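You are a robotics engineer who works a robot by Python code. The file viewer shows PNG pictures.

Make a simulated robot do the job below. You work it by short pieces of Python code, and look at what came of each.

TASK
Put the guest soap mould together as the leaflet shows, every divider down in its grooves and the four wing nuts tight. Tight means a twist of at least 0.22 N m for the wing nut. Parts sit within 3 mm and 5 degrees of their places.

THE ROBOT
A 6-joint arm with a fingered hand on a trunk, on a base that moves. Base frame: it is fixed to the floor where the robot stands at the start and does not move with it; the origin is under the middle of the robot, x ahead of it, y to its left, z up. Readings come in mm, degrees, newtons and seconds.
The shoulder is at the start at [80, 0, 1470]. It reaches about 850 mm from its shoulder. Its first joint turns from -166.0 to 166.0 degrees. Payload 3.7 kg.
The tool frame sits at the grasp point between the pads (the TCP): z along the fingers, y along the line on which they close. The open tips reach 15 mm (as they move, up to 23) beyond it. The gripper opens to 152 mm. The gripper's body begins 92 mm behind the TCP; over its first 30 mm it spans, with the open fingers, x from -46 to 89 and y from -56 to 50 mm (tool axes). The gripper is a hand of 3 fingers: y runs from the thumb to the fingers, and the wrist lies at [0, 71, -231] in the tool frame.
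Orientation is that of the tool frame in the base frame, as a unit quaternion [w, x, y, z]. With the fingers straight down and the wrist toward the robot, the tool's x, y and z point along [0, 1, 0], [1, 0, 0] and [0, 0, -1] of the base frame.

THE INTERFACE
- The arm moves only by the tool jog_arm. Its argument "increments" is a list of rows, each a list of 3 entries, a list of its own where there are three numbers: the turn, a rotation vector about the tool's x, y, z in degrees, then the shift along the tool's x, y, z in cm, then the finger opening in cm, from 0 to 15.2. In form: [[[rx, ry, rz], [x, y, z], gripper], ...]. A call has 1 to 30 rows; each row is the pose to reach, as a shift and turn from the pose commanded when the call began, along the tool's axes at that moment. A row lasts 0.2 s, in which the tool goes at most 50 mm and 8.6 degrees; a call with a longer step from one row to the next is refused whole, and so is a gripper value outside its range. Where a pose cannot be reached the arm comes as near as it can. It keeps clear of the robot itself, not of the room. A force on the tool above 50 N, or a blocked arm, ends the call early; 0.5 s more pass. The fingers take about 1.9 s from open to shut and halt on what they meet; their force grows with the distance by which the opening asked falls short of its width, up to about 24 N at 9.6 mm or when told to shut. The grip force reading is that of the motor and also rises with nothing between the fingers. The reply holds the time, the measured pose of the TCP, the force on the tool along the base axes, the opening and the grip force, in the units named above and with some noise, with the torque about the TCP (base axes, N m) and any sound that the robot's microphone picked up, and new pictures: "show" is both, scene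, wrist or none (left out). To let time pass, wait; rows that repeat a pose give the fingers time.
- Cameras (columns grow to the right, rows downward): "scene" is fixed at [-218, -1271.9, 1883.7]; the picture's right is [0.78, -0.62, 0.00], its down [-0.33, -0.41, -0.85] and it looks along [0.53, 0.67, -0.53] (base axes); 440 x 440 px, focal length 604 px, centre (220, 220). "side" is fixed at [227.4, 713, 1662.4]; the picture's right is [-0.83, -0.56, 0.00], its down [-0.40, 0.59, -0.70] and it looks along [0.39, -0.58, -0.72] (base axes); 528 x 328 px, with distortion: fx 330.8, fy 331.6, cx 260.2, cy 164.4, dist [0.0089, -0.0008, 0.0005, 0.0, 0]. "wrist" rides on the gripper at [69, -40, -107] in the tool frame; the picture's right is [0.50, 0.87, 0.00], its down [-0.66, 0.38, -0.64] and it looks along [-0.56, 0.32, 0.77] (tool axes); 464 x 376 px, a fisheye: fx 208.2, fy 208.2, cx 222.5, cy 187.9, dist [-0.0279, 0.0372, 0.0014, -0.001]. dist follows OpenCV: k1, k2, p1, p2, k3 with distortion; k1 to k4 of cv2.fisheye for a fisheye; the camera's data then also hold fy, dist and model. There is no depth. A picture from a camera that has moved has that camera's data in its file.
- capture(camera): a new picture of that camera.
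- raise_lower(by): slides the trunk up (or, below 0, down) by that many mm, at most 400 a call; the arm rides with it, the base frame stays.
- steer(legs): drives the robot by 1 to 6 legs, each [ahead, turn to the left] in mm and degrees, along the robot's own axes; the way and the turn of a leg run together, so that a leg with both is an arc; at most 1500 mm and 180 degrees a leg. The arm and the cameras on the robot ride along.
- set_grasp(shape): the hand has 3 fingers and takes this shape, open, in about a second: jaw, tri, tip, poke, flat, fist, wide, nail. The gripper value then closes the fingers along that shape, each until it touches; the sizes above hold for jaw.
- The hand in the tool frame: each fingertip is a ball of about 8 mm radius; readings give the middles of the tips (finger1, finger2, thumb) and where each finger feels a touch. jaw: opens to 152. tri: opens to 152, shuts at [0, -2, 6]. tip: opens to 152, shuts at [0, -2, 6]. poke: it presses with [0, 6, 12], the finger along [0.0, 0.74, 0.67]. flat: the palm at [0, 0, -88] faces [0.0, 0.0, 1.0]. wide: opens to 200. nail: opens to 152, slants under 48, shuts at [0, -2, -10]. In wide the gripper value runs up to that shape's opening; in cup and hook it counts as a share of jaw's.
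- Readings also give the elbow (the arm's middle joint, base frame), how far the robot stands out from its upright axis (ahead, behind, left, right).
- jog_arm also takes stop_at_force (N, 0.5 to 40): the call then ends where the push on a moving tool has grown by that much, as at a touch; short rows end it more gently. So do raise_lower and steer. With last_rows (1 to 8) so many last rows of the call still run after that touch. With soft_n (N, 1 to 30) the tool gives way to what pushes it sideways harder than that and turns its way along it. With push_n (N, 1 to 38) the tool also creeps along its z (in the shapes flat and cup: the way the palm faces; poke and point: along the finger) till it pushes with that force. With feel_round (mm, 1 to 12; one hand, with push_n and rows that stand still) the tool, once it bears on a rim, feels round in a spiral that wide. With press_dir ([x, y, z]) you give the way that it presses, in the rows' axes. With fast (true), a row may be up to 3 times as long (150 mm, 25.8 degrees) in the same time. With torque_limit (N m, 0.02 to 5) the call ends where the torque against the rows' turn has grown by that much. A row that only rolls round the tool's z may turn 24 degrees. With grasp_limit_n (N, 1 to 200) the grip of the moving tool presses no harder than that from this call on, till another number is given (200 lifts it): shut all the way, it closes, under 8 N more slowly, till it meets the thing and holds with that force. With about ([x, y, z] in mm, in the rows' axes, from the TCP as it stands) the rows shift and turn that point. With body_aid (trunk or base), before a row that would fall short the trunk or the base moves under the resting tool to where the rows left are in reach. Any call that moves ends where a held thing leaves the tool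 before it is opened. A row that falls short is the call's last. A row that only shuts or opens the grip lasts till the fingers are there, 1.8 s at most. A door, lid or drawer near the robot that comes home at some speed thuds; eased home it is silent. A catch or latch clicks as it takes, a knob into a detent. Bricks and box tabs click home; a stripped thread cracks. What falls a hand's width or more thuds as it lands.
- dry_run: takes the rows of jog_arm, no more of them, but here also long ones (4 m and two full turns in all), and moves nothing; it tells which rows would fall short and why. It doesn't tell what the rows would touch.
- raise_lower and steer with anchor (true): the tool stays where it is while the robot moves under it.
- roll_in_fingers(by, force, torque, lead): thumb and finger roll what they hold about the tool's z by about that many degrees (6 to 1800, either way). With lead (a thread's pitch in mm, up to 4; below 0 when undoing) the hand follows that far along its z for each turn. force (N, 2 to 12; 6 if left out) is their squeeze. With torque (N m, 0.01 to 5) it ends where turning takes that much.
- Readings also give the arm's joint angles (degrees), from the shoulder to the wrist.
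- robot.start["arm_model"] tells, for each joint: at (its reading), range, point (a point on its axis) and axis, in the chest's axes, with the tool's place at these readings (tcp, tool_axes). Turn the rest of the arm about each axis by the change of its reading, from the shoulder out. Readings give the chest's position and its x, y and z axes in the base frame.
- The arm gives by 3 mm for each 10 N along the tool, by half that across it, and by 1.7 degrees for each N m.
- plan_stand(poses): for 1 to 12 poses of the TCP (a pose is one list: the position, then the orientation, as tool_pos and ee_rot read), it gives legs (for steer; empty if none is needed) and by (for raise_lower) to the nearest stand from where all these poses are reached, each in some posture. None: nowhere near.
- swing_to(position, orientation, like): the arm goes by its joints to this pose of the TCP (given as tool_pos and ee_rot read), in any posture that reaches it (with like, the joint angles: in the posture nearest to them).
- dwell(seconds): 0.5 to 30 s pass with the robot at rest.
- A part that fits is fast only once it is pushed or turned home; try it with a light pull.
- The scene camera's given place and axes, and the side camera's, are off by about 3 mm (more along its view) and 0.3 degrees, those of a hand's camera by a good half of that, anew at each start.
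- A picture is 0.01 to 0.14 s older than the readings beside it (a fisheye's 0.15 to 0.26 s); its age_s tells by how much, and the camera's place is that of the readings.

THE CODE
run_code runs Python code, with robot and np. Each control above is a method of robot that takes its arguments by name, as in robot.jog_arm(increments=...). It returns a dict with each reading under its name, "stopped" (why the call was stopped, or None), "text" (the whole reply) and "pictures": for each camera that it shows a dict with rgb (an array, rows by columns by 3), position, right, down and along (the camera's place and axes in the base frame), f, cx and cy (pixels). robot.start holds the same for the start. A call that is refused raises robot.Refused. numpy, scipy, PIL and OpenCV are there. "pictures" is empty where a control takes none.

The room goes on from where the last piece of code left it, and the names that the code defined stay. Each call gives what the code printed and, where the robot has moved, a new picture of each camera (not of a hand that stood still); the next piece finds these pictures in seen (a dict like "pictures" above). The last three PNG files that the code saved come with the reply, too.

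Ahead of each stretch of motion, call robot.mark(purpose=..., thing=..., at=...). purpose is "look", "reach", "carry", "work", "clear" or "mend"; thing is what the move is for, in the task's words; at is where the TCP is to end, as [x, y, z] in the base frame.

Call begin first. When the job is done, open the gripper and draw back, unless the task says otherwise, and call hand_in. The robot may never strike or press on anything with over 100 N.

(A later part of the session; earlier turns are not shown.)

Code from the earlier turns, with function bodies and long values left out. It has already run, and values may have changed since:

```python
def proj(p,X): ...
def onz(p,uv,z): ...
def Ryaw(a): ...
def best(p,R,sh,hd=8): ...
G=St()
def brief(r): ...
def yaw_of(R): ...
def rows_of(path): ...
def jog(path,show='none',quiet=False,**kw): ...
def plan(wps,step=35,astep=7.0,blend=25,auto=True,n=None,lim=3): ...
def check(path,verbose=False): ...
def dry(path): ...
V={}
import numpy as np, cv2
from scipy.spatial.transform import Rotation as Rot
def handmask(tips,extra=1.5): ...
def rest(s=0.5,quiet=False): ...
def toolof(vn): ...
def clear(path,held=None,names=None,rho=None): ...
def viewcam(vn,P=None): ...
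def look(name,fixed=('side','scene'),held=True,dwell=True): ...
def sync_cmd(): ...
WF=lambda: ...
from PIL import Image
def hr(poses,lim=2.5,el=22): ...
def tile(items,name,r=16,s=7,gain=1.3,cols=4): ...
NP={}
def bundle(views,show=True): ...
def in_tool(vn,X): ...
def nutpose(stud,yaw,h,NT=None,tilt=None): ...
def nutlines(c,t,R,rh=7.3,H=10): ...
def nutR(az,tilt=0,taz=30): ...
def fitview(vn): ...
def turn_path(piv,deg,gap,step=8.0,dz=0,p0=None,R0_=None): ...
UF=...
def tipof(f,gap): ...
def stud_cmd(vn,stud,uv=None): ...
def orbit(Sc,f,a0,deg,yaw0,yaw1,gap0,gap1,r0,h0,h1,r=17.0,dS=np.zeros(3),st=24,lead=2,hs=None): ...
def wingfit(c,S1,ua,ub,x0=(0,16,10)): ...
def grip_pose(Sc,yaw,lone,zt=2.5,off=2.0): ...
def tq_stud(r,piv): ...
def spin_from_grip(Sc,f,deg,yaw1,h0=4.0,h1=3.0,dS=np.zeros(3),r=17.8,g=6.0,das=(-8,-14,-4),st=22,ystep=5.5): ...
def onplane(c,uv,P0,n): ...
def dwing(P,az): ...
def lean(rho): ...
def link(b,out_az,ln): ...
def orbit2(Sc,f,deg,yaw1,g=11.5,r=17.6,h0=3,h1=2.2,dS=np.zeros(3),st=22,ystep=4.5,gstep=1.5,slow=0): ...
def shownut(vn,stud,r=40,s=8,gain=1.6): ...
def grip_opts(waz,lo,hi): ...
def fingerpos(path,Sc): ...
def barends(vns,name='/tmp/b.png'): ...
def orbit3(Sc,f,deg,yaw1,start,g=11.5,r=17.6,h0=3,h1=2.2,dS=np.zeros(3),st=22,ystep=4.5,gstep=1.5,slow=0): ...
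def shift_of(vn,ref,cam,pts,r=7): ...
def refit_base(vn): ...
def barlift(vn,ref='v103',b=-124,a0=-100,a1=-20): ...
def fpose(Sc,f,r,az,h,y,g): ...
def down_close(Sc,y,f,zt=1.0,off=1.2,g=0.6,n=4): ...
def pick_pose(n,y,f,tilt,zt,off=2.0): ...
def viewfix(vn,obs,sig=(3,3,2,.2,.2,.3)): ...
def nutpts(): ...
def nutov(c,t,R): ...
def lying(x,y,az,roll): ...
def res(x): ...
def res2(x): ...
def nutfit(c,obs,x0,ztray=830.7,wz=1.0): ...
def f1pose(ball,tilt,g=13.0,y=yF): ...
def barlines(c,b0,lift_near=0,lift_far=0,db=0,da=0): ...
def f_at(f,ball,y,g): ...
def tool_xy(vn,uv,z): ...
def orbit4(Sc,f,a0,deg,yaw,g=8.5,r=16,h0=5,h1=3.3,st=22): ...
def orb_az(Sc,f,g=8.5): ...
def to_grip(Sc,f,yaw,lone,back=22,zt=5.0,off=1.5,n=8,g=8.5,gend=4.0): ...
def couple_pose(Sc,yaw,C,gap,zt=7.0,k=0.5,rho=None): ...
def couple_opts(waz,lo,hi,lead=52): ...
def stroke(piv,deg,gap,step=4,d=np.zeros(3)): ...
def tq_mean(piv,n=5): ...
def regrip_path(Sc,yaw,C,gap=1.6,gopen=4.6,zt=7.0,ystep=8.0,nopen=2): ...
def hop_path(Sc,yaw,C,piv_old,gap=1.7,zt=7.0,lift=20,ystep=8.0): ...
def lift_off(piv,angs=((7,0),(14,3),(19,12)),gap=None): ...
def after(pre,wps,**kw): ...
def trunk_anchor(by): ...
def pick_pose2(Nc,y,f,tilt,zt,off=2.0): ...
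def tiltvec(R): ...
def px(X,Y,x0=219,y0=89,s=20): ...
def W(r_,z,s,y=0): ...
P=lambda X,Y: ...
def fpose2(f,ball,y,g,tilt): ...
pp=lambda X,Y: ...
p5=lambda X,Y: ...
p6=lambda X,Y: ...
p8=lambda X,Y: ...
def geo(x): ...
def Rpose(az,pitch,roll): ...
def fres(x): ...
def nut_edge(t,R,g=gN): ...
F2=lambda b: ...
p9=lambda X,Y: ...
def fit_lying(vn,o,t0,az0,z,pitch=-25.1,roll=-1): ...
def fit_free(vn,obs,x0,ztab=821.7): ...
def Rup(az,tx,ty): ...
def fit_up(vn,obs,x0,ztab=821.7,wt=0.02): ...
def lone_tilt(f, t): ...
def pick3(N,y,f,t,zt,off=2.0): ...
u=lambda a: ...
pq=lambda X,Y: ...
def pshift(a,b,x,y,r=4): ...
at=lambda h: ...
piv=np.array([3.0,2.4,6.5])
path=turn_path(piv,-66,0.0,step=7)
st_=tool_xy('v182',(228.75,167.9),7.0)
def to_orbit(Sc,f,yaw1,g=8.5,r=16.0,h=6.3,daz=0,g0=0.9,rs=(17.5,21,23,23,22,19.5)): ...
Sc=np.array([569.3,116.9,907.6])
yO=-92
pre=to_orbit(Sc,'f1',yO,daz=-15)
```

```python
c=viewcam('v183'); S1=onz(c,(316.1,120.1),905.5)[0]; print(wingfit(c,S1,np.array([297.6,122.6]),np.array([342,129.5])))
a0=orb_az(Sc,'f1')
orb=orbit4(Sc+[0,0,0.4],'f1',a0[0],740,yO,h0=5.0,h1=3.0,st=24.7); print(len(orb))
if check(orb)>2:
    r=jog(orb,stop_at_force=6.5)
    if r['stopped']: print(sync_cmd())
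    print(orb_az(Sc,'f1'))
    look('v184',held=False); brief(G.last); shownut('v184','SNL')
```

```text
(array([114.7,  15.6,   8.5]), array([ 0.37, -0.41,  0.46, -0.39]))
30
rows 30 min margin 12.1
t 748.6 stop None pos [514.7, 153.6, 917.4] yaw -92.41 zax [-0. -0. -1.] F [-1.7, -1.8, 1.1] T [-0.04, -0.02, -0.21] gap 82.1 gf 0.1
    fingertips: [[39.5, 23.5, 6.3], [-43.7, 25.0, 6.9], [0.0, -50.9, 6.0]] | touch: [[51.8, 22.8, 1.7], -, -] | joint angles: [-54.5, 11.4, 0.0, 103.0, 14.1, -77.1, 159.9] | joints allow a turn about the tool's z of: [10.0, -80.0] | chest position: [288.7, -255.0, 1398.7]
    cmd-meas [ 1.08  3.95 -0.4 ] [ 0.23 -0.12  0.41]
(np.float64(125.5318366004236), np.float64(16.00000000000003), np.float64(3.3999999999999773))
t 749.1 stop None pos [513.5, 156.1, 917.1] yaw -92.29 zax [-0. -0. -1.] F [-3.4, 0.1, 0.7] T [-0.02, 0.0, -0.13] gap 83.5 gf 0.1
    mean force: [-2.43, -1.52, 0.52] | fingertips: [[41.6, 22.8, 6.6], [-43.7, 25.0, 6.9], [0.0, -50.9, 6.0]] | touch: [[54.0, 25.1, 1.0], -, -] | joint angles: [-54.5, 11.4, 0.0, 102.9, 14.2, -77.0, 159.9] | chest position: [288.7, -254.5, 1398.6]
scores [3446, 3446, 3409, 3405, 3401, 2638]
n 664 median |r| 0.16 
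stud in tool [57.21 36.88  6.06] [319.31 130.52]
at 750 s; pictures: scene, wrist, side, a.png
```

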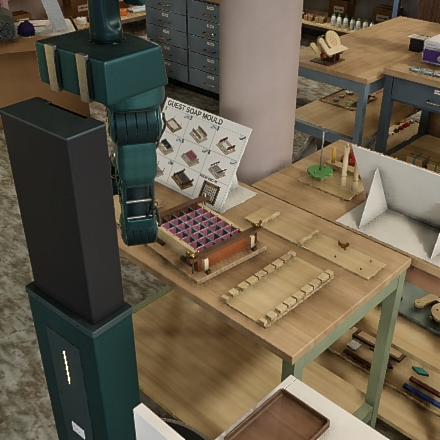

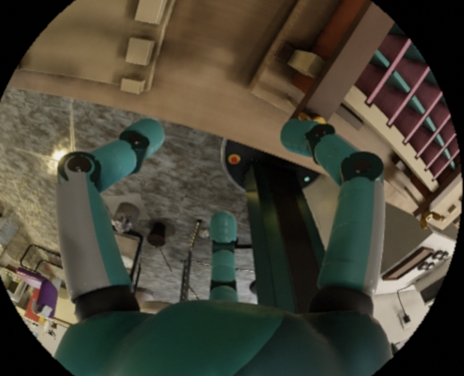

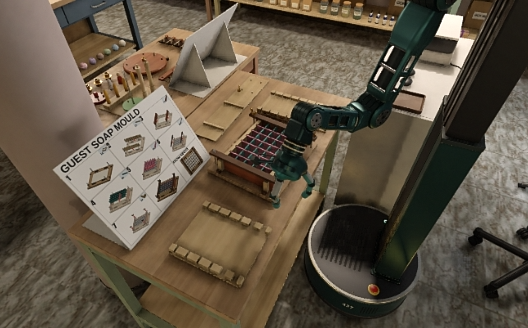

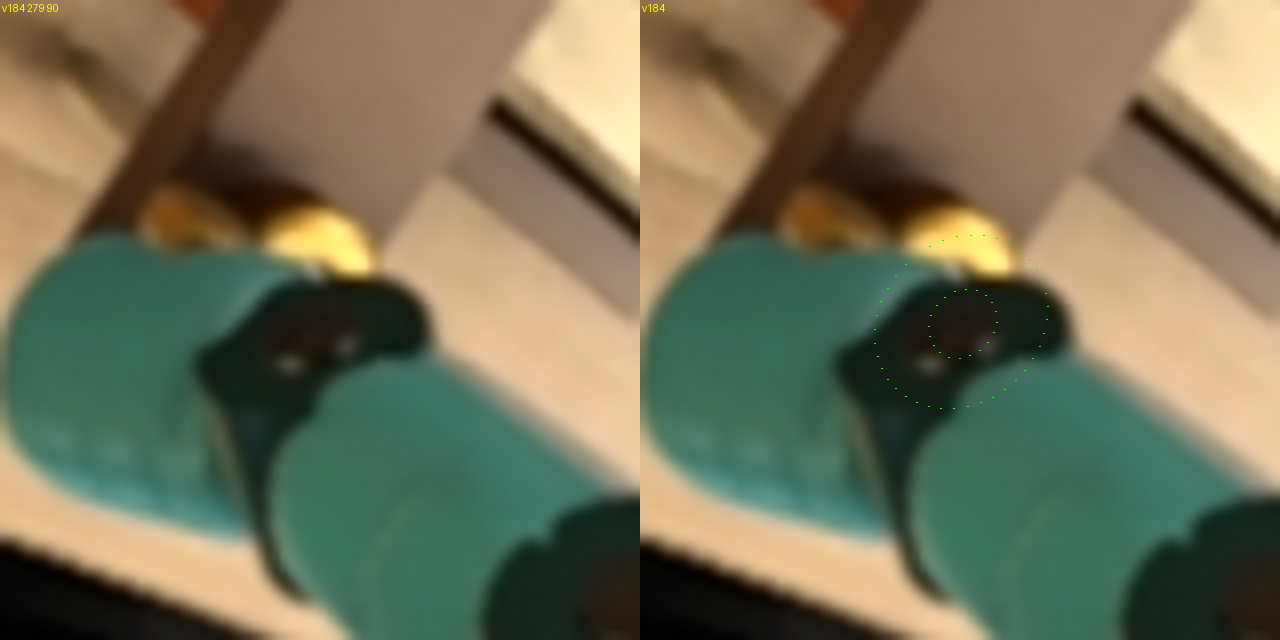

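```python
N1=NP['n1']+[4,-1,0]   # command space, as seen at the last tray visit
for g in (5,6,7,8):
    for t in (0,2,3):
        ps=[fpose2('th',np.r_[N1[:2],z]+u(-10)*s_,-148,g,t) for s_,z in ((17,870),(17,840),(-18,840))]
        print(g,t,hr(ps,el=20),ps[1][0].round(0))
for D in (28,32,36,40):
    N_=N1+u(170)*D
    print(D,[(t,hr([pick3(N_,y,'th',t,z) for z in (4,30) for y in (-143,-160)],el=20)) for t in (3,4.5)])
```

```text
5 0 None [1022. -318.  846.]
5 2 None [1023. -318.  847.]
5 3 None [1023. -318.  848.]
6 0 (1049, 1129) [1018. -321.  846.]
6 2 None [1018. -321.  847.]
6 3 None [1018. -321.  848.]
7 0 (1019, 1159) [1014. -324.  846.]
7 2 (1089, 1099) [1014. -324.  847.]
7 3 None [1014. -323.  848.]
8 0 (999, 1179) [1010. -326.  846.]
8 2 (1049, 1149) [1010. -326.  848.]
8 3 (1079, 1109) [1010. -326.  849.]
28 [(3, (1019, 1169)), (4.5, (1059, 1139))]
32 [(3, (989, 1199)), (4.5, (1019, 1169))]
36 [(3, (979, 1209)), (4.5, (999, 1199))]
40 [(3, (959, 1229)), (4.5, (979, 1209))]
at 750 s; pictures: none, as the robot has not moved
```

```python
robot.mark(purpose='clear',thing='wing nut (near left)',at=[520,150,950])
a0=orb_az(Sc,'f1'); R=G.R.copy()
pre=orbit4(Sc,'f1',a0[0],-14,yO,h0=a0[2],h1=a0[2]+2,st=14); pre.append((pre[-1][0]+[-2,-1,14],R,8.5))
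mid=np.array([945,-300,920.])
path=pre+after(pre,[(pre[-1][0]+[14,-10,36],-92,8.4),(np.array([770,-115,965.]),-122,8.0),(mid,-147,8.0)],step=42,blend=50)
clear(path); dry(path); print([p.round(0).tolist() for p,R,g in path]); print(hr([(mid,Ryaw(-147))]))
ok=check(path)>2
```

```text
1:stud/h 4:stud/h 15:stud/h 31:stud/h 47:stud/h 46:stud/h 57:BL_/h 65:wN/h 65:wN/h 57:BR_/h 55:BR_/h 52:BR_/h 32:stud/h 30:stud/h 48:stud/h 74:wF/h 90:table/h 85:table/h 82:table/h
every row is in reach
fingertips at the last pose, as now bent (base frame): [[948.0, -350.0, 914.0], [900.0, -277.0, 914.0], [988.0, -272.0, 914.0]]
[[513.0, 155.0, 919.0], [511.0, 154.0, 933.0], [518.0, 149.0, 952.0], [544.0, 123.0, 968.0], [573.0, 93.0, 968.0], [602.0, 63.0, 968.0], [630.0, 33.0, 967.0], [659.0, 2.0, 967.0], [687.0, -28.0, 966.0], [716.0, -58.0, 966.0], [745.0, -88.0, 965.0], [773.0, -118.0, 962.0], [801.0, -148.0, 957.0], [830.0, -178.0, 950.0], [858.0, -208.0, 942.0], [886.0, -238.0, 935.0], [914.0, -267.0, 928.0], [935.0, -290.0, 923.0], [945.0, -300.0, 920.0]]
(909, 1439)
rows 19 min margin 11.3
at 750 s; pictures: scene, wrist, side
```

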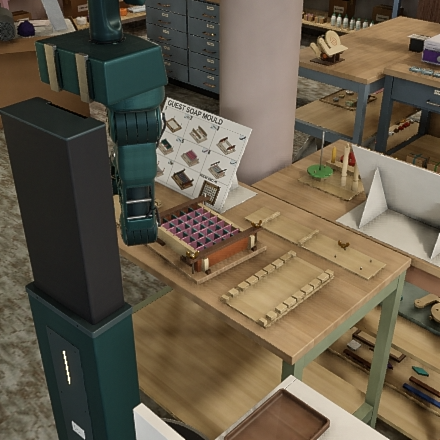

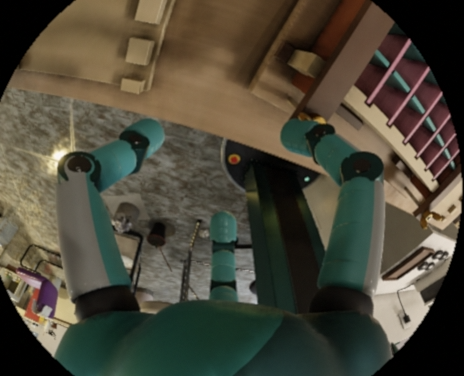

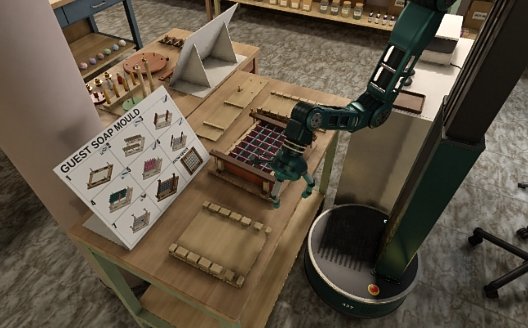

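```python
r=jog(path[:3],quiet=True); print(r['stopped'],r['wrist_force'])
robot.mark(purpose='reach',thing='fourth wing nut',at=[1010,-326,848])
r=jog(path[3:])
r=trunk_anchor(1112-r['chest position'][2])
FT=lambda b,y=-148:(*fpose2('th',np.array(b,float),y,8.0,2),8.0)
ph,Rh,_=FT(np.r_[N1[:2],872]+u(-10)*19)
path=plan([(ph,-148,8.0,tiltvec(Rh))],step=28,auto=False)
clear(path); dry(path+[FT(np.r_[N1[:2],839]+u(-10)*19)])
if check(path)>2:
    r=jog(path); look('v185',held=False,fixed=())
    c=viewcam('v185'); pts={k:proj(c,NP[k]+[4,-1,0])[0] for k in ('n1','peg1','peg2','peg4','n3','c1')}
    tile([('v185',pts[k],k+' %d %d'%(int(pts[k][0])-24,int(pts[k][1])-24),[[pts[k]]]) for k in pts],'/tmp/a.png',r=24,s=10,cols=3)
```

```text
None [1.3, -0.3, 0.1]
t 754.5 stop None pos [944.4, -300.7, 919.8] yaw -147.13 zax [-0.  0. -1.] F [-0.4, 0.5, 0.7] T [0.03, 0.02, 0.0] gap 80.1 gf 0.1
    fingertips: [[42.2, 23.4, 6.3], [-41.6, 24.6, 6.1], [0.5, -47.9, 5.9]] | joint angles: [22.4, 44.7, 0.0, 46.0, 29.9, -63.3, 129.2] | joints allow a turn about the tool's z of: [30.0, -20.0] | chest position: [289.5, -253.9, 1399.5]
    cmd-meas [0.6 0.7 0.2] [-0.01 -0.26  0.13]
t 759.2 stop None pos [942.8, -299.0, 920.3] yaw -147.07 zax [ 0. -0. -1.] F [0.3, 0.3, -0.2] T [-0.02, -0.02, 0.04] gap 80.1 gf 0.0
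    fingertips: [[42.2, 23.4, 6.3], [-41.6, 24.6, 6.1], [0.5, -47.9, 5.9]] | joint angles: [22.3, 62.7, 0.0, 73.2, 27.2, -103.1, 150.3] | chest position: [289.8, -254.5, 1111.8]
(array([-1.38,  0.55, -0.77]), array([-0.  ,  0.01,  0.01])) [ 943.62 -299.45  919.23] [ 367.87 -237.81 1111.8 ]
75:table/h 64:table/h 53:table/h 44:table/h 40:table/h
every row is in reach
fingertips at the last pose, as now bent (base frame): [[1014.0, -375.0, 841.0], [969.0, -304.0, 841.0], [1053.0, -301.0, 839.0]]
rows 5 min margin 14.2
t 760.6 stop None pos [1013.6, -325.3, 879.0] yaw -147.74 zax [-0.03 -0.01 -1.  ] F [0.8, -0.1, 0.3] T [0.03, -0.02, -0.02] gap 80.1 gf 0.1
    fingertips: [[42.2, 23.4, 6.3], [-41.6, 24.6, 6.1], [0.5, -47.9, 5.9]] | joint angles: [23.2, 79.3, 0.0, 24.5, 26.3, -76.0, 136.1] | joints allow a turn about the tool's z of: [30.0, 0.0] | chest position: [289.9, -254.5, 1111.8]
    cmd-meas [-1.73 -1.25  0.67] [-0.26  0.07 -0.25]
at 761 s; pictures: scene, wrist, side, a.png
```

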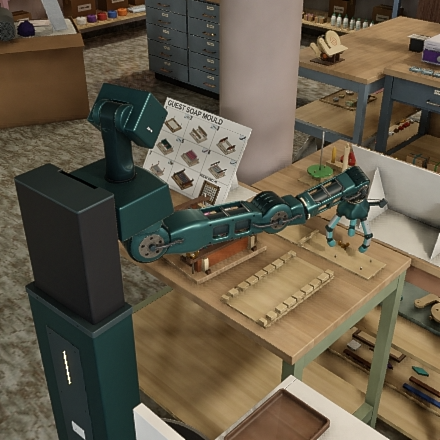

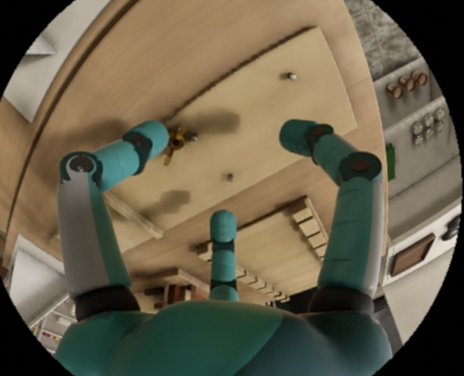

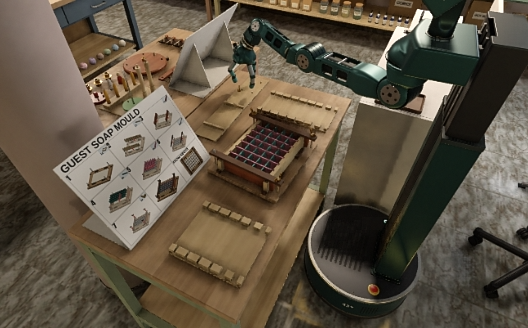

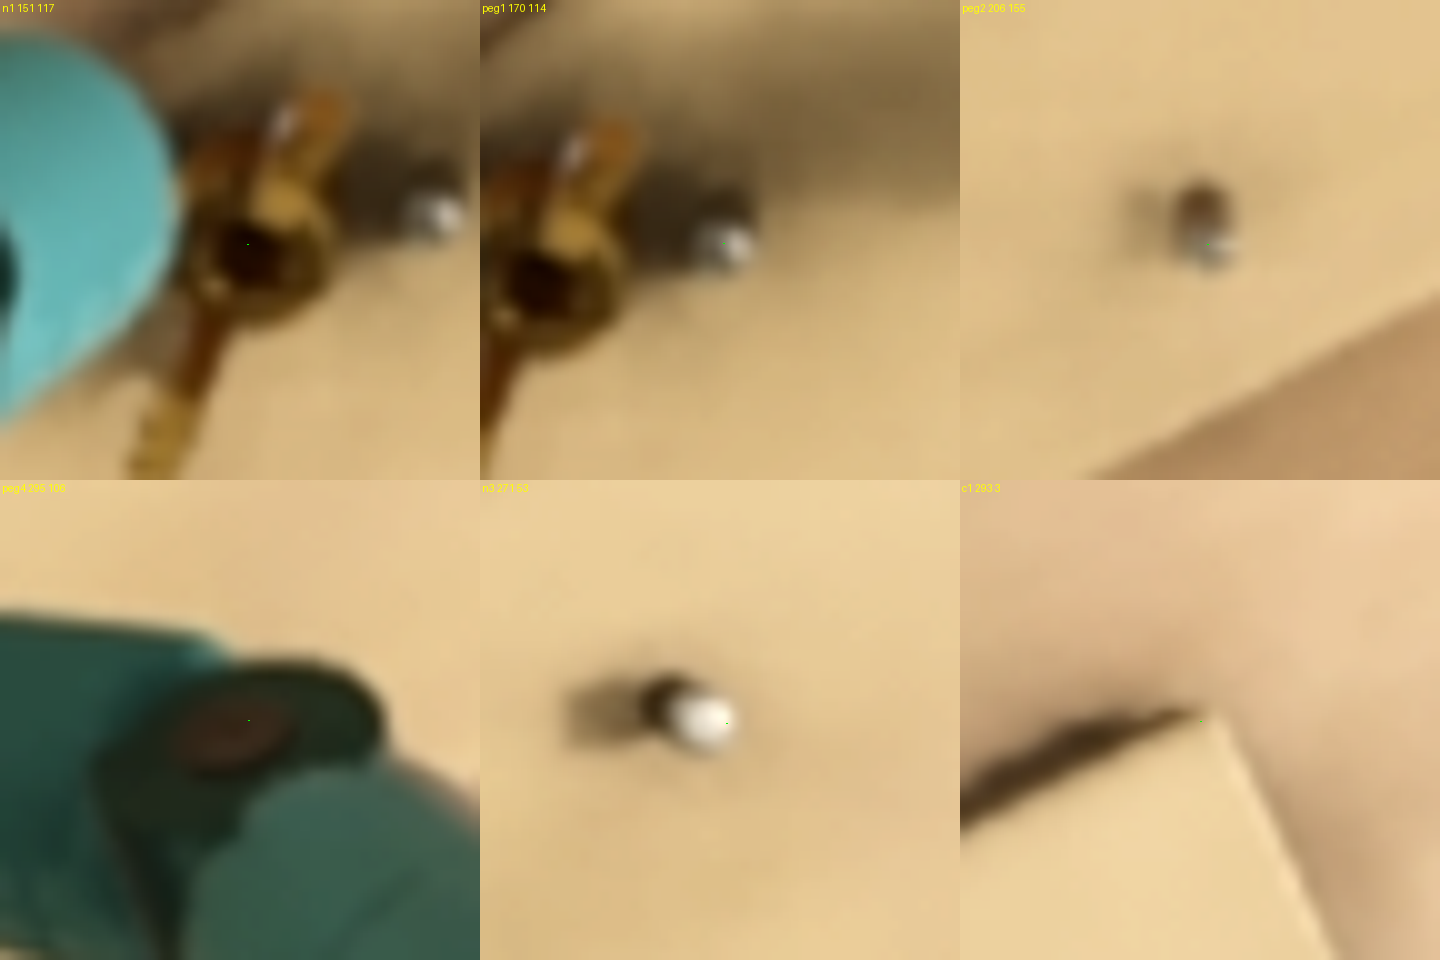

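```python
NP['peg3']=np.r_[NP['n3'][:2],837.7]
viewfix('v185',{'n1':(176.3,143.3),'peg1':(194.5,138.5),'peg2':(230.6,179.7),'peg3':(293.3,76.8)})
c=viewcam('v185'); N=onz(c,(176.3,143.3),NP['n1'][2])[0]; print(N,NP['n1'])
print(wingfit(c,N,np.array([181,132.]),np.array([166.5,163.])))
cp,cR=V['v185']['cmd']; tc=lambda X:cp+cR@in_tool('v185',X); Nc=tc(N); print('Nc',Nc,'peg',tc(NP['peg1']))
print([tc(onz(c,uv_,830.7)[0]).round(1) for uv_ in ((170,120.5),(200,96),(240,66),(317,27))])
Image.fromarray(V['v185']['rgb'][60:200,120:280]).resize((960,840),Image.BICUBIC).save('/tmp/a.png')
```

```text
[-3.22  0.58  0.86 -0.04  0.   -0.26] [-0.3 -1.2 -0.1  0.4  0.2 -0.1  0.1  0.3]
[1028.61 -296.51  840.44] [1029.66 -296.94  840.44]
(array([303.1,  15.2,   8.4]), array([1.21, 0.42, 1.37, 0.41]))
Nc [1030.86 -296.92  840.29] peg [1025.67 -310.5   837.64]
[array([1047.3, -300.1,  830.6]), array([1052.3, -331.1,  830.7]), array([1058.9, -367.6,  830.9]), array([1064.8, -432.6,  831.2])]
at 761 s; pictures: a.png
```

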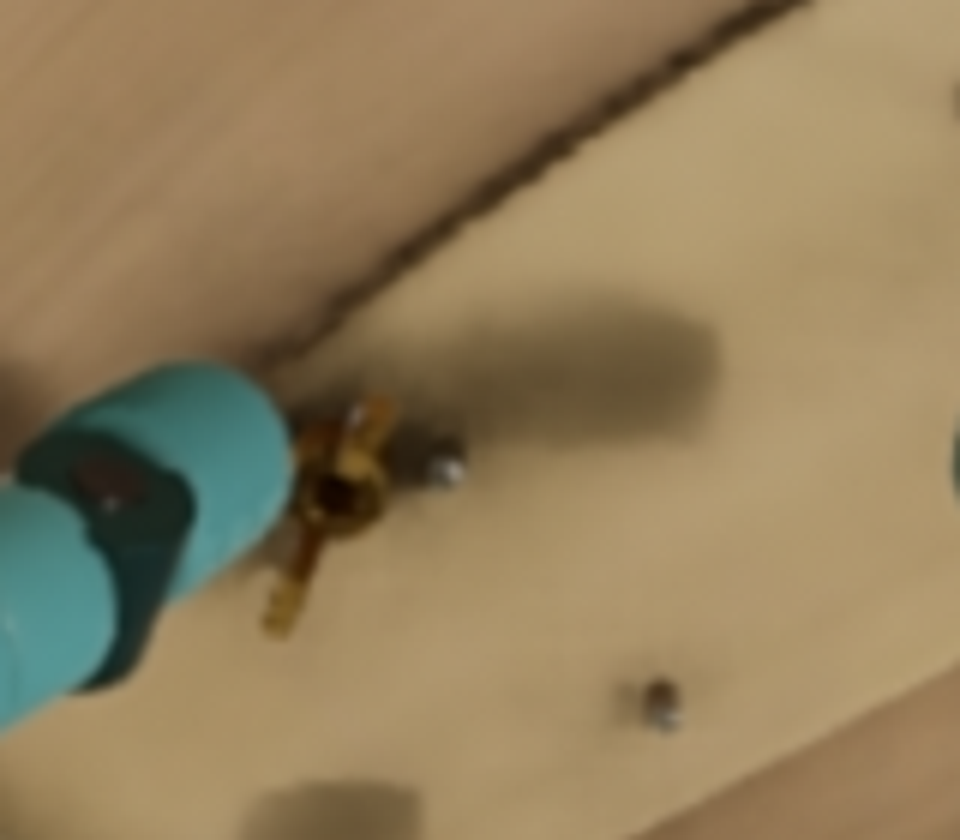

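```python
robot.mark(purpose='work',thing='fourth wing nut (slide clear of peg)',at=[977,-316,848])
N0=np.array([1031.2,-297.2,840.5])
path=[FT(N0+18*u(-4)+[0,0,z]) for z in (22,13,6,1.5)]+[FT(N0+16.5*u(-5))]
B0=N0+14.2*u(-7)
path+=[FT(B0+u(163)*s_+[0,0,-min(0.8,max(0,s_-4)*0.15)]) for s_ in (0,3,7,11,15,19,23,27,31,34)]
dry(path)
if check(path)>2:
    r=jog(path,stop_at_force=2.5)
    if r['stopped']: print(sync_cmd())
    print('ball',G.p+G.R@tipof('th',8))
    look('v186',held=False,fixed=()); brief(G.last)
    tile([('v186',(178,160),'v186 138 120',[])],'/tmp/a.png',r=40,s=12,cols=1,gain=1.5)
```

```text
every row is in reach
fingertips at the last pose, as now bent (base frame): [[974.0, -363.0, 842.0], [930.0, -292.0, 842.0], [1013.0, -289.0, 840.0]]
rows 15 min margin 25.0
t 765.0 stop None pos [972.1, -314.2, 847.3] yaw -147.74 zax [-0.03 -0.01 -1.  ] F [0.2, -0.3, 0.4] T [-0.01, 0.01, 0.01] gap 80.2 gf 0.0
    fingertips: [[42.2, 23.4, 6.3], [-41.6, 24.6, 6.1], [0.5, -47.9, 5.9]] | joint angles: [22.8, 61.8, 0.0, 57.6, 25.3, -89.8, 143.2] | joints allow a turn about the tool's z of: [30.0, -40.0] | chest position: [289.8, -254.5, 1111.8]
    cmd-meas [ 0.18 -0.1   0.07] [-0.26  0.07 -0.25]
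ball [1012.78 -288.99  839.7 ]
Traceback (most recent call last):
  File "code48", line 6, in look
    view(name,ob)
    ~~~~^^^^^^^^^
  File "code23", line 4, in view
    snap(name,n); addview(name,sig=sig); V[name]['objs']=list(objs); V[name]['mask']=handmask(G.last['fingertips'],2.5); return V[name]
                                                                                     ~~~~~~~~^^^^^^^^^^^^^^^^^^^^^^^^^^
  File "code18", line 19, in handmask
    c=a0*(1-s)+a1*s; X=u*c[0]+[0,0,c[1]]; uv=proj(tc,X)[0]
                                             ~~~~^^^^^^
  File "code3", line 11, in proj
    X=np.atleast_2d(np.array(X,float)); c=(X-p['position'])@camR(p).T
                                             ~^^^^^^^^^^^^
TypeError: 'function' object is not subscriptable
at 766 s; pictures: scene, wrist, side
```

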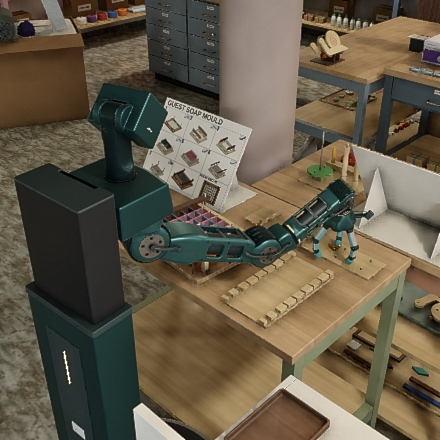

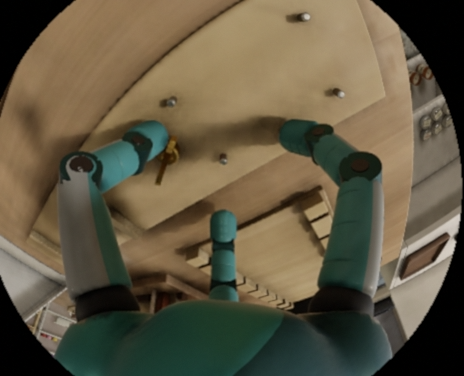

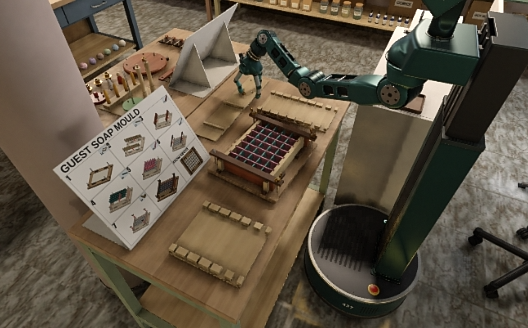

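```python
c=viewcam('v185'); pt,Rt_=toolof('v185')
tc={k:c[k] for k in ('f','fy','cx','cy','dist','model') if k in c}
tc.update(position=Rt_.T@(c['position']-pt),right=Rt_.T@c['right'],down=Rt_.T@c['down'],along=Rt_.T@c['along']); print(tc)
print((handmask(G.last['fingertips'],2.5)!=V['v185']['mask']).sum())
look('v186',held=False,fixed=(),dwell=False); brief(G.last)
tile([('v186',(178,160),'v186 138 120',[])],'/tmp/a.png',r=40,s=12,cols=1,gain=1.5)
```

```text
{'f': 208.2, 'fy': 208.2, 'cx': 222.5, 'cy': 187.9, 'dist': array([-0.03,  0.04,  0.  , -0.  ]), 'model': 'fisheye', 'position': array([  68.37,  -38.7 , -105.74]), 'right': array([0.5 , 0.87, 0.  ]), 'down': array([-0.66,  0.38, -0.64]), 'along': array([-0.56,  0.32,  0.77])}
1992
t 765.5 stop None pos [972.2, -314.1, 847.3] yaw -147.74 zax [-0.03 -0.01 -1.  ] F [0.1, -0.4, 0.7] T [-0.01, 0.03, 0.01] gap 80.2 gf 0.2
    mean force: [0.03, -0.05, 0.02] | fingertips: [[42.2, 23.4, 6.3], [-41.6, 24.6, 6.1], [0.5, -47.9, 5.9]] | joint angles: [22.8, 61.8, 0.0, 57.5, 25.3, -89.8, 143.2] | chest position: [289.8, -254.5, 1111.8]
at 766 s; pictures: a.png
```

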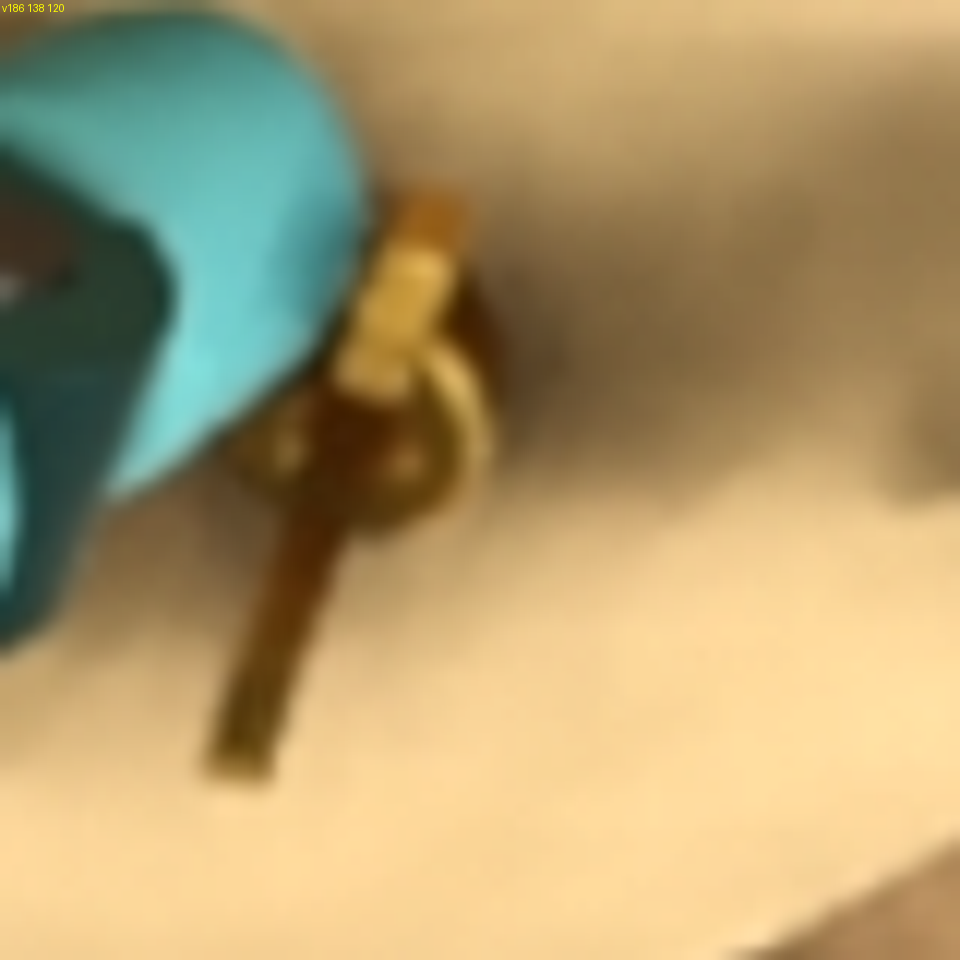

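```python
viewfix('v186',{'peg1':(171.3,102.3),'peg2':(223.5,161),'peg4':(341,93.5),'peg3':(307,16.7)})
c=viewcam('v186'); obs=[((0,0,8.5),np.array([168.2,156.7])),((15.3,0,20),np.array([157.8,183.7])),((-15.3,0,20),np.array([171.3,145.0]))]
tu,Ru=fit_up('v186',obs,np.r_[995,-287,830.7,123,0,0],ztab=830.7,wt=1)
cp,cR=V['v186']['cmd']; Nc=cp+cR@in_tool('v186',tu+[0,0,8.5]); waz=np.degrees(np.arctan2(Ru[1,0],Ru[0,0])); print(Nc,waz,grip_opts(waz,-180,-100))
yP=[y for y,f in grip_opts(waz,-180,-100) if f=='th'][0]
pg,Rg=pick3(Nc,yP,'th',4.5,5.5); print(hr([(pg+[0,0,z],Rg) for z in(-4,20)],el=20))
b1=G.p+G.R@tipof('th',8)
path=[FT(b1+u(10)*3+[0,0,3]),FT(b1+u(20)*7+[0,0,9])]
n=5; p0,R0_,_=path[-1]
for i in range(1,n+1):
    s=i/n; g=8-5.4*min(1,s*1.05); R=R0_@Rot.from_rotvec(s*Rot.from_matrix(R0_.T@Rg).as_rotvec()).as_matrix()
    ball=(p0+R0_@tipof('th',8))*(1-s)+(pg+[0,0,12]+Rg@tipof('th',2.6))*s+u(32)*4*np.sin(np.pi*s)
    path.append((ball-R@tipof('th',g),R,g))
path.append(path[-1]); fingerpos(path,Nc); check(path)
```

```text
[-3.5   1.78  1.07 -0.05  0.05 -0.1 ] [ 0.4 -0.2 -0.3  0.1  0.4  0.3 -0.4 -0.1]
[ 995.  -287.3  830.8  126.6    0.1    0.4] [-0.6 -0.8  0.4 -0.1  0.1  0.7  0.1  0.1  0.4]
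[ 997.65 -287.89  838.07] 126.59214353257074 [(-143.4, 'th')]
(969, 1199)
8.0 ['f1 r77 az-106 h7', 'f2 r65 az-177 h7', 'th r18 az-2 h5']
8.0 ['f1 r74 az-103 h13', 'f2 r61 az-179 h13', 'th r22 az3 h11']
6.9 ['f1 r62 az-100 h13', 'f2 r51 az179 h13', 'th r23 az11 h11']
5.7 ['f1 r50 az-96 h13', 'f2 r41 az176 h13', 'th r23 az18 h10']
4.6 ['f1 r39 az-93 h13', 'f2 r33 az171 h13', 'th r23 az24 h10']
3.5 ['f1 r29 az-89 h13', 'f2 r26 az166 h13', 'th r21 az30 h10']
2.6 ['f1 r22 az-88 h12', 'f2 r22 az161 h12', 'th r19 az37 h10']
2.6 ['f1 r22 az-88 h12', 'f2 r22 az161 h12', 'th r19 az37 h10']
rows 8 min margin 25.4
at 766 s; pictures: none, as the robot has not moved
```

```python
robot.mark(purpose='reach',thing='fourth wing nut',at=pg.round(0).tolist())
r=jog(path,stop_at_force=4)
if r['stopped']: print(sync_cmd())
else:
    p2=[(pg+[0,0,z],Rg,2.6) for z in (8,5,2.5,0.5,-1.5,-3.5)]
    r=jog(p2,stop_at_force=3)
    if r['stopped']: print(sync_cmd())
print(G.p-pg)
look('v187',held=False,fixed=()); brief(G.last)
tile([('v187',(225,170),'v187 185 130',[]),('v176',(225,170),'v176',[])],'/tmp/a.png',r=40,s=9,cols=2,gain=1.7)
```

```text
t 768.0 stop None pos [995.7, -288.3, 854.4] yaw -143.64 zax [-0.06 -0.04 -1.  ] F [0.7, -0.6, 0.5] T [0.02, 0.0, -0.03] gap 32.6 gf 2.4
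    fingertips: [[18.8, 11.0, 5.4], [-19.0, 10.6, 5.7], [-0.3, -23.3, 4.7]] | joint angles: [19.4, 71.3, 0.0, 38.2, 24.4, -83.2, 138.5] | joints allow a turn about the tool's z of: [30.0, -10.0] | chest position: [289.8, -254.5, 1111.8]
    cmd-meas [ 0.69 -0.52  1.31] [-0.28 -0.03  0.25]
t 769.9 stop stopped in row 6: the force on the tool changed by as much as was asked; the commanded pose now lies on the row's line, as far along as the tool got pos [997.0, -288.8, 844.9] yaw -143.80 zax [-0.07 -0.04 -1.  ] F [0.1, 0.2, -0.1] T [0.01, -0.02, 0.01] gap 26.8 gf 0.0
    fingertips: [[17.9, 9.8, 5.9], [-18.6, 10.9, 6.1], [-0.6, -21.0, 5.9]] | touch: [-, -, [2.5, -23.5, 15.2]] | joint angles: [19.5, 70.6, 0.0, 37.5, 24.5, -81.8, 137.9] | joints allow a turn about the tool's z of: [30.0, -10.0] | chest position: [289.6, -254.5, 1111.8] | stopped in row 6: the force on the tool changed by as much as was asked; the commanded pose now lies on the row's line, as far along as the tool got
    cmd-meas [0. 0. 0.] [0. 0. 0.]
(array([-0.14, -0.6 , -0.4 ]), array([-0.16, -0.07,  0.4 ]))
[ 0.47 -0.58  0.8 ]
t 770.4 stop None pos [997.0, -288.8, 844.9] yaw -143.80 zax [-0.07 -0.04 -1.  ] F [0.3, 0.2, 0.5] T [0.0, 0.0, -0.01] gap 26.8 gf 0.1
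    mean force: [-0.01, -0.08, 0.17] | fingertips: [[17.9, 9.8, 5.9], [-18.6, 10.9, 6.1], [-0.6, -21.0, 5.9]] | touch: [-, -, [2.0, -23.0, 14.7]] | joint angles: [19.5, 70.6, 0.0, 37.4, 24.5, -81.8, 137.9] | chest position: [289.7, -254.5, 1111.8]
at 770 s; pictures: scene, wrist, side, a.png
```

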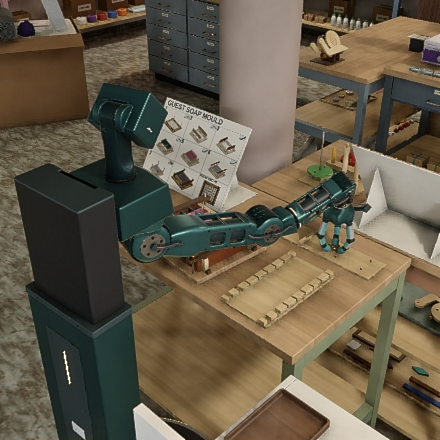

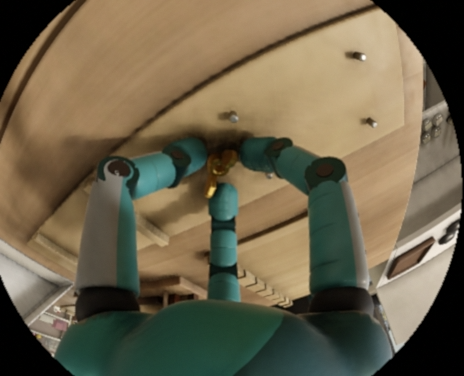

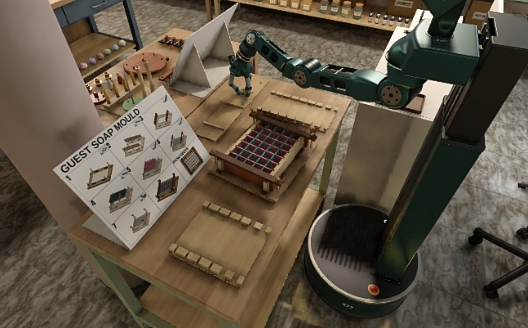

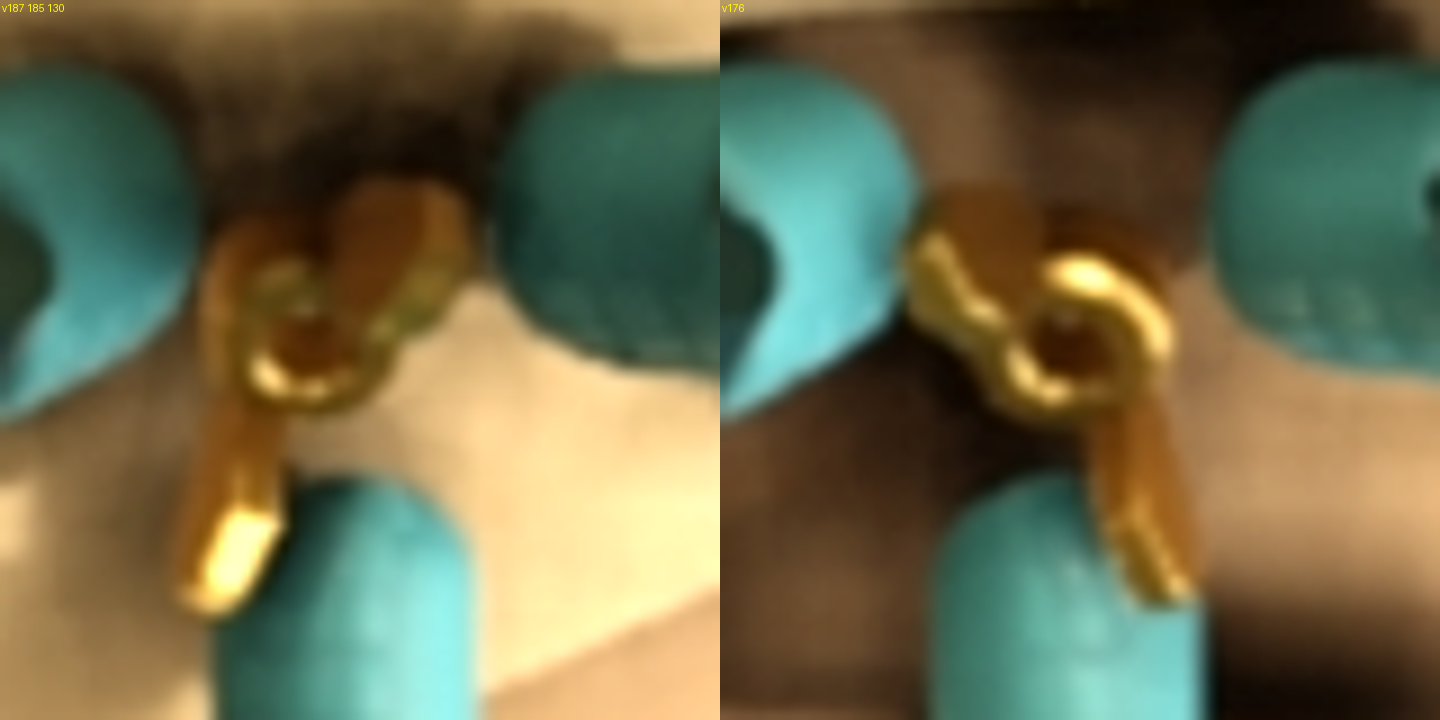

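```python
p=G.p+[0,0,-1.8]
r=jog([(p,G.R.copy(),2.6)]*3+[(p+[0,0,-0.6],G.R.copy(),0.0)]*5,push_n=5,grasp_limit_n=4.5)
print(sync_cmd())
look('v188',held=False,fixed=(),dwell=False)
tile([('v188',(225,170),'v188 185 130',[]),('v177',(225,170),'v177',[])],'/tmp/a.png',r=40,s=9,cols=2,gain=1.7)
```

```text
t 772.9 stop None pos [998.5, -288.3, 844.1] yaw -143.64 zax [-0.06 -0.04 -1.  ] F [1.4, 0.9, 4.5] T [0.06, -0.12, 0.0] gap 10.6 gf 4.6
    mean force: [1.24, 1.01, 4.93] | fingertips: [[10.4, 6.0, 5.8], [-12.6, 7.1, 6.6], [-0.1, -15.8, 6.2]] | touch: [[4.6, 1.9, 5.8], [-7.8, 2.5, 6.4], [-0.7, -13.3, 10.7]] | joint angles: [19.5, 70.3, 0.0, 37.9, 24.7, -81.7, 137.8] | joints allow a turn about the tool's z of: [30.0, -10.0] | chest position: [288.4, -254.3, 1113.4]
    cmd-meas [0. 0. 0.] [0. 0. 0.]
(array([-1.99, -0.92, -2.89]), array([-0.32,  0.38,  0.24]))
at 773 s; pictures: scene, wrist, side, a.png
```

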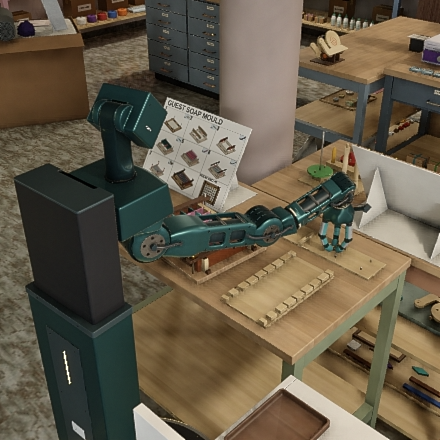

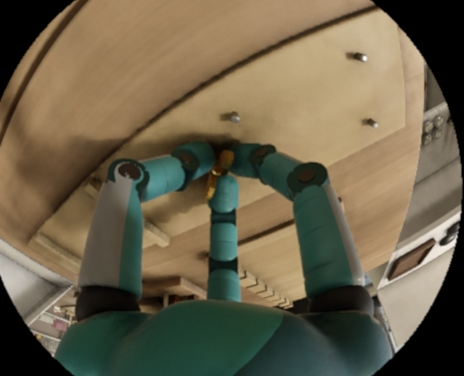

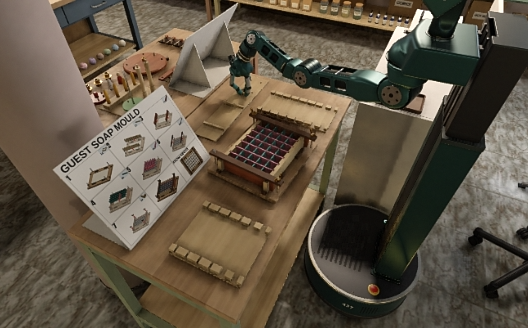

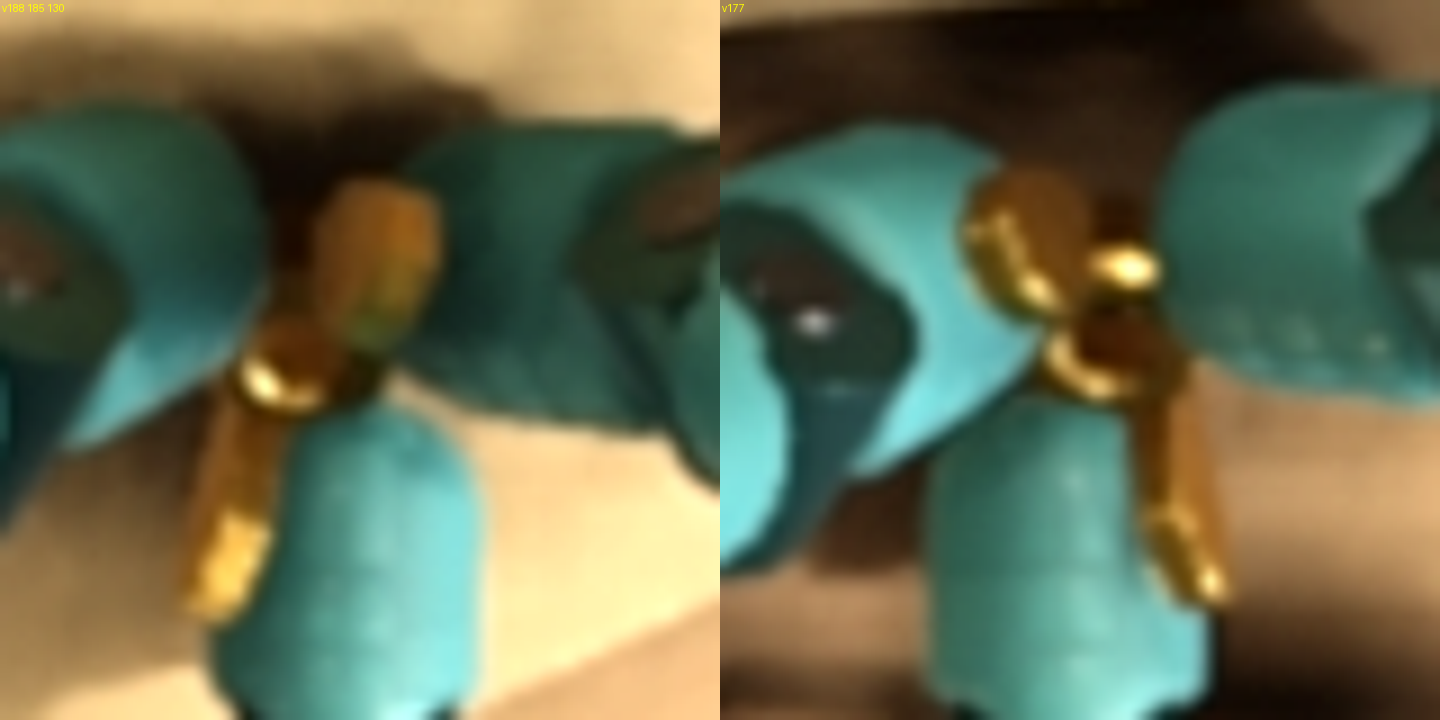

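```python
robot.mark(purpose='carry',thing='fourth wing nut',at=[816,129,915])
Rpick=G.R.copy(); p=G.p.copy()
path=[(p+[0,0,z],Rpick,0.0) for z in (3,8,15)]
r=jog(path); look('v189',held=False,fixed=()); brief(G.last)
r=rest(1.0); look('v190',held=False,fixed=(),dwell=False)
tile([('v189',(225,170),'v189 185 130',[]),('v190',(225,170),'v190',[])],'/tmp/a.png',r=40,s=9,cols=2,gain=1.7)
for xy in ((229,156),(216,171),(219,169),(210,192)): print(xy,pshift('v188','v189',*xy),pshift('v189','v190',*xy))
```

```text
t 774.0 stop None pos [996.4, -290.0, 857.7] yaw -143.64 zax [-0.06 -0.04 -1.  ] F [0.7, 0.6, -0.3] T [-0.05, 0.01, 0.0] gap 11.3 gf 4.4
    fingertips: [[10.4, 6.0, 5.8], [-11.8, 7.2, 6.2], [-0.1, -15.8, 6.2]] | touch: [[5.4, 1.5, 6.4], [-7.7, 1.8, 6.2], [-1.9, -9.9, 6.1]] | joint angles: [19.5, 71.2, 0.0, 38.7, 24.4, -83.5, 138.6] | joints allow a turn about the tool's z of: [30.0, -10.0] | chest position: [289.2, -253.8, 1113.0]
    cmd-meas [ 0.11  0.78 -1.49] [-0.22  0.07  0.25]
t 774.5 stop None pos [996.3, -289.9, 857.3] yaw -143.64 zax [-0.07 -0.04 -1.  ] F [-0.7, -0.8, -0.8] T [0.0, 0.0, 0.01] gap 10.9 gf 4.4
    mean force: [-0.1, -0.31, -0.05] | fingertips: [[10.4, 6.0, 5.8], [-11.8, 7.2, 6.2], [-0.1, -15.8, 6.2]] | touch: [[5.5, 1.2, 6.5], [-8.2, 1.8, 6.2], [-2.6, -10.4, 6.7]] | joint angles: [19.5, 71.2, 0.0, 38.7, 24.4, -83.5, 138.6] | chest position: [289.2, -253.8, 1113.0]
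t 775.5 stop None pos [996.3, -289.9, 857.4] yaw -143.64 zax [-0.07 -0.04 -1.  ] F [-0.3, -0.8, 0.0] T [-0.01, 0.0, -0.01] gap 11.0 gf 4.4
    mean force: [0.15, -0.01, -0.18] | fingertips: [[10.4, 6.0, 5.8], [-11.8, 7.2, 6.2], [-0.1, -15.8, 6.2]] | touch: [[4.4, 2.5, 6.1], [-8.0, 2.4, 6.7], [-1.8, -10.2, 6.8]] | joint angles: [19.5, 71.2, 0.0, 38.7, 24.4, -83.5, 138.6] | chest position: [289.2, -253.8, 1113.0]
(229, 156) [-0.8 -1.3] [0.2 0. ]
(216, 171) [-0.2 -0.7] [0.1 0.2]
(219, 169) [-0.2 -0.8] [-0.3 -0.7]
(210, 192) [ 0.  -1.3] [0.2 0.4]
at 775 s; pictures: scene, wrist, side, a.png
```

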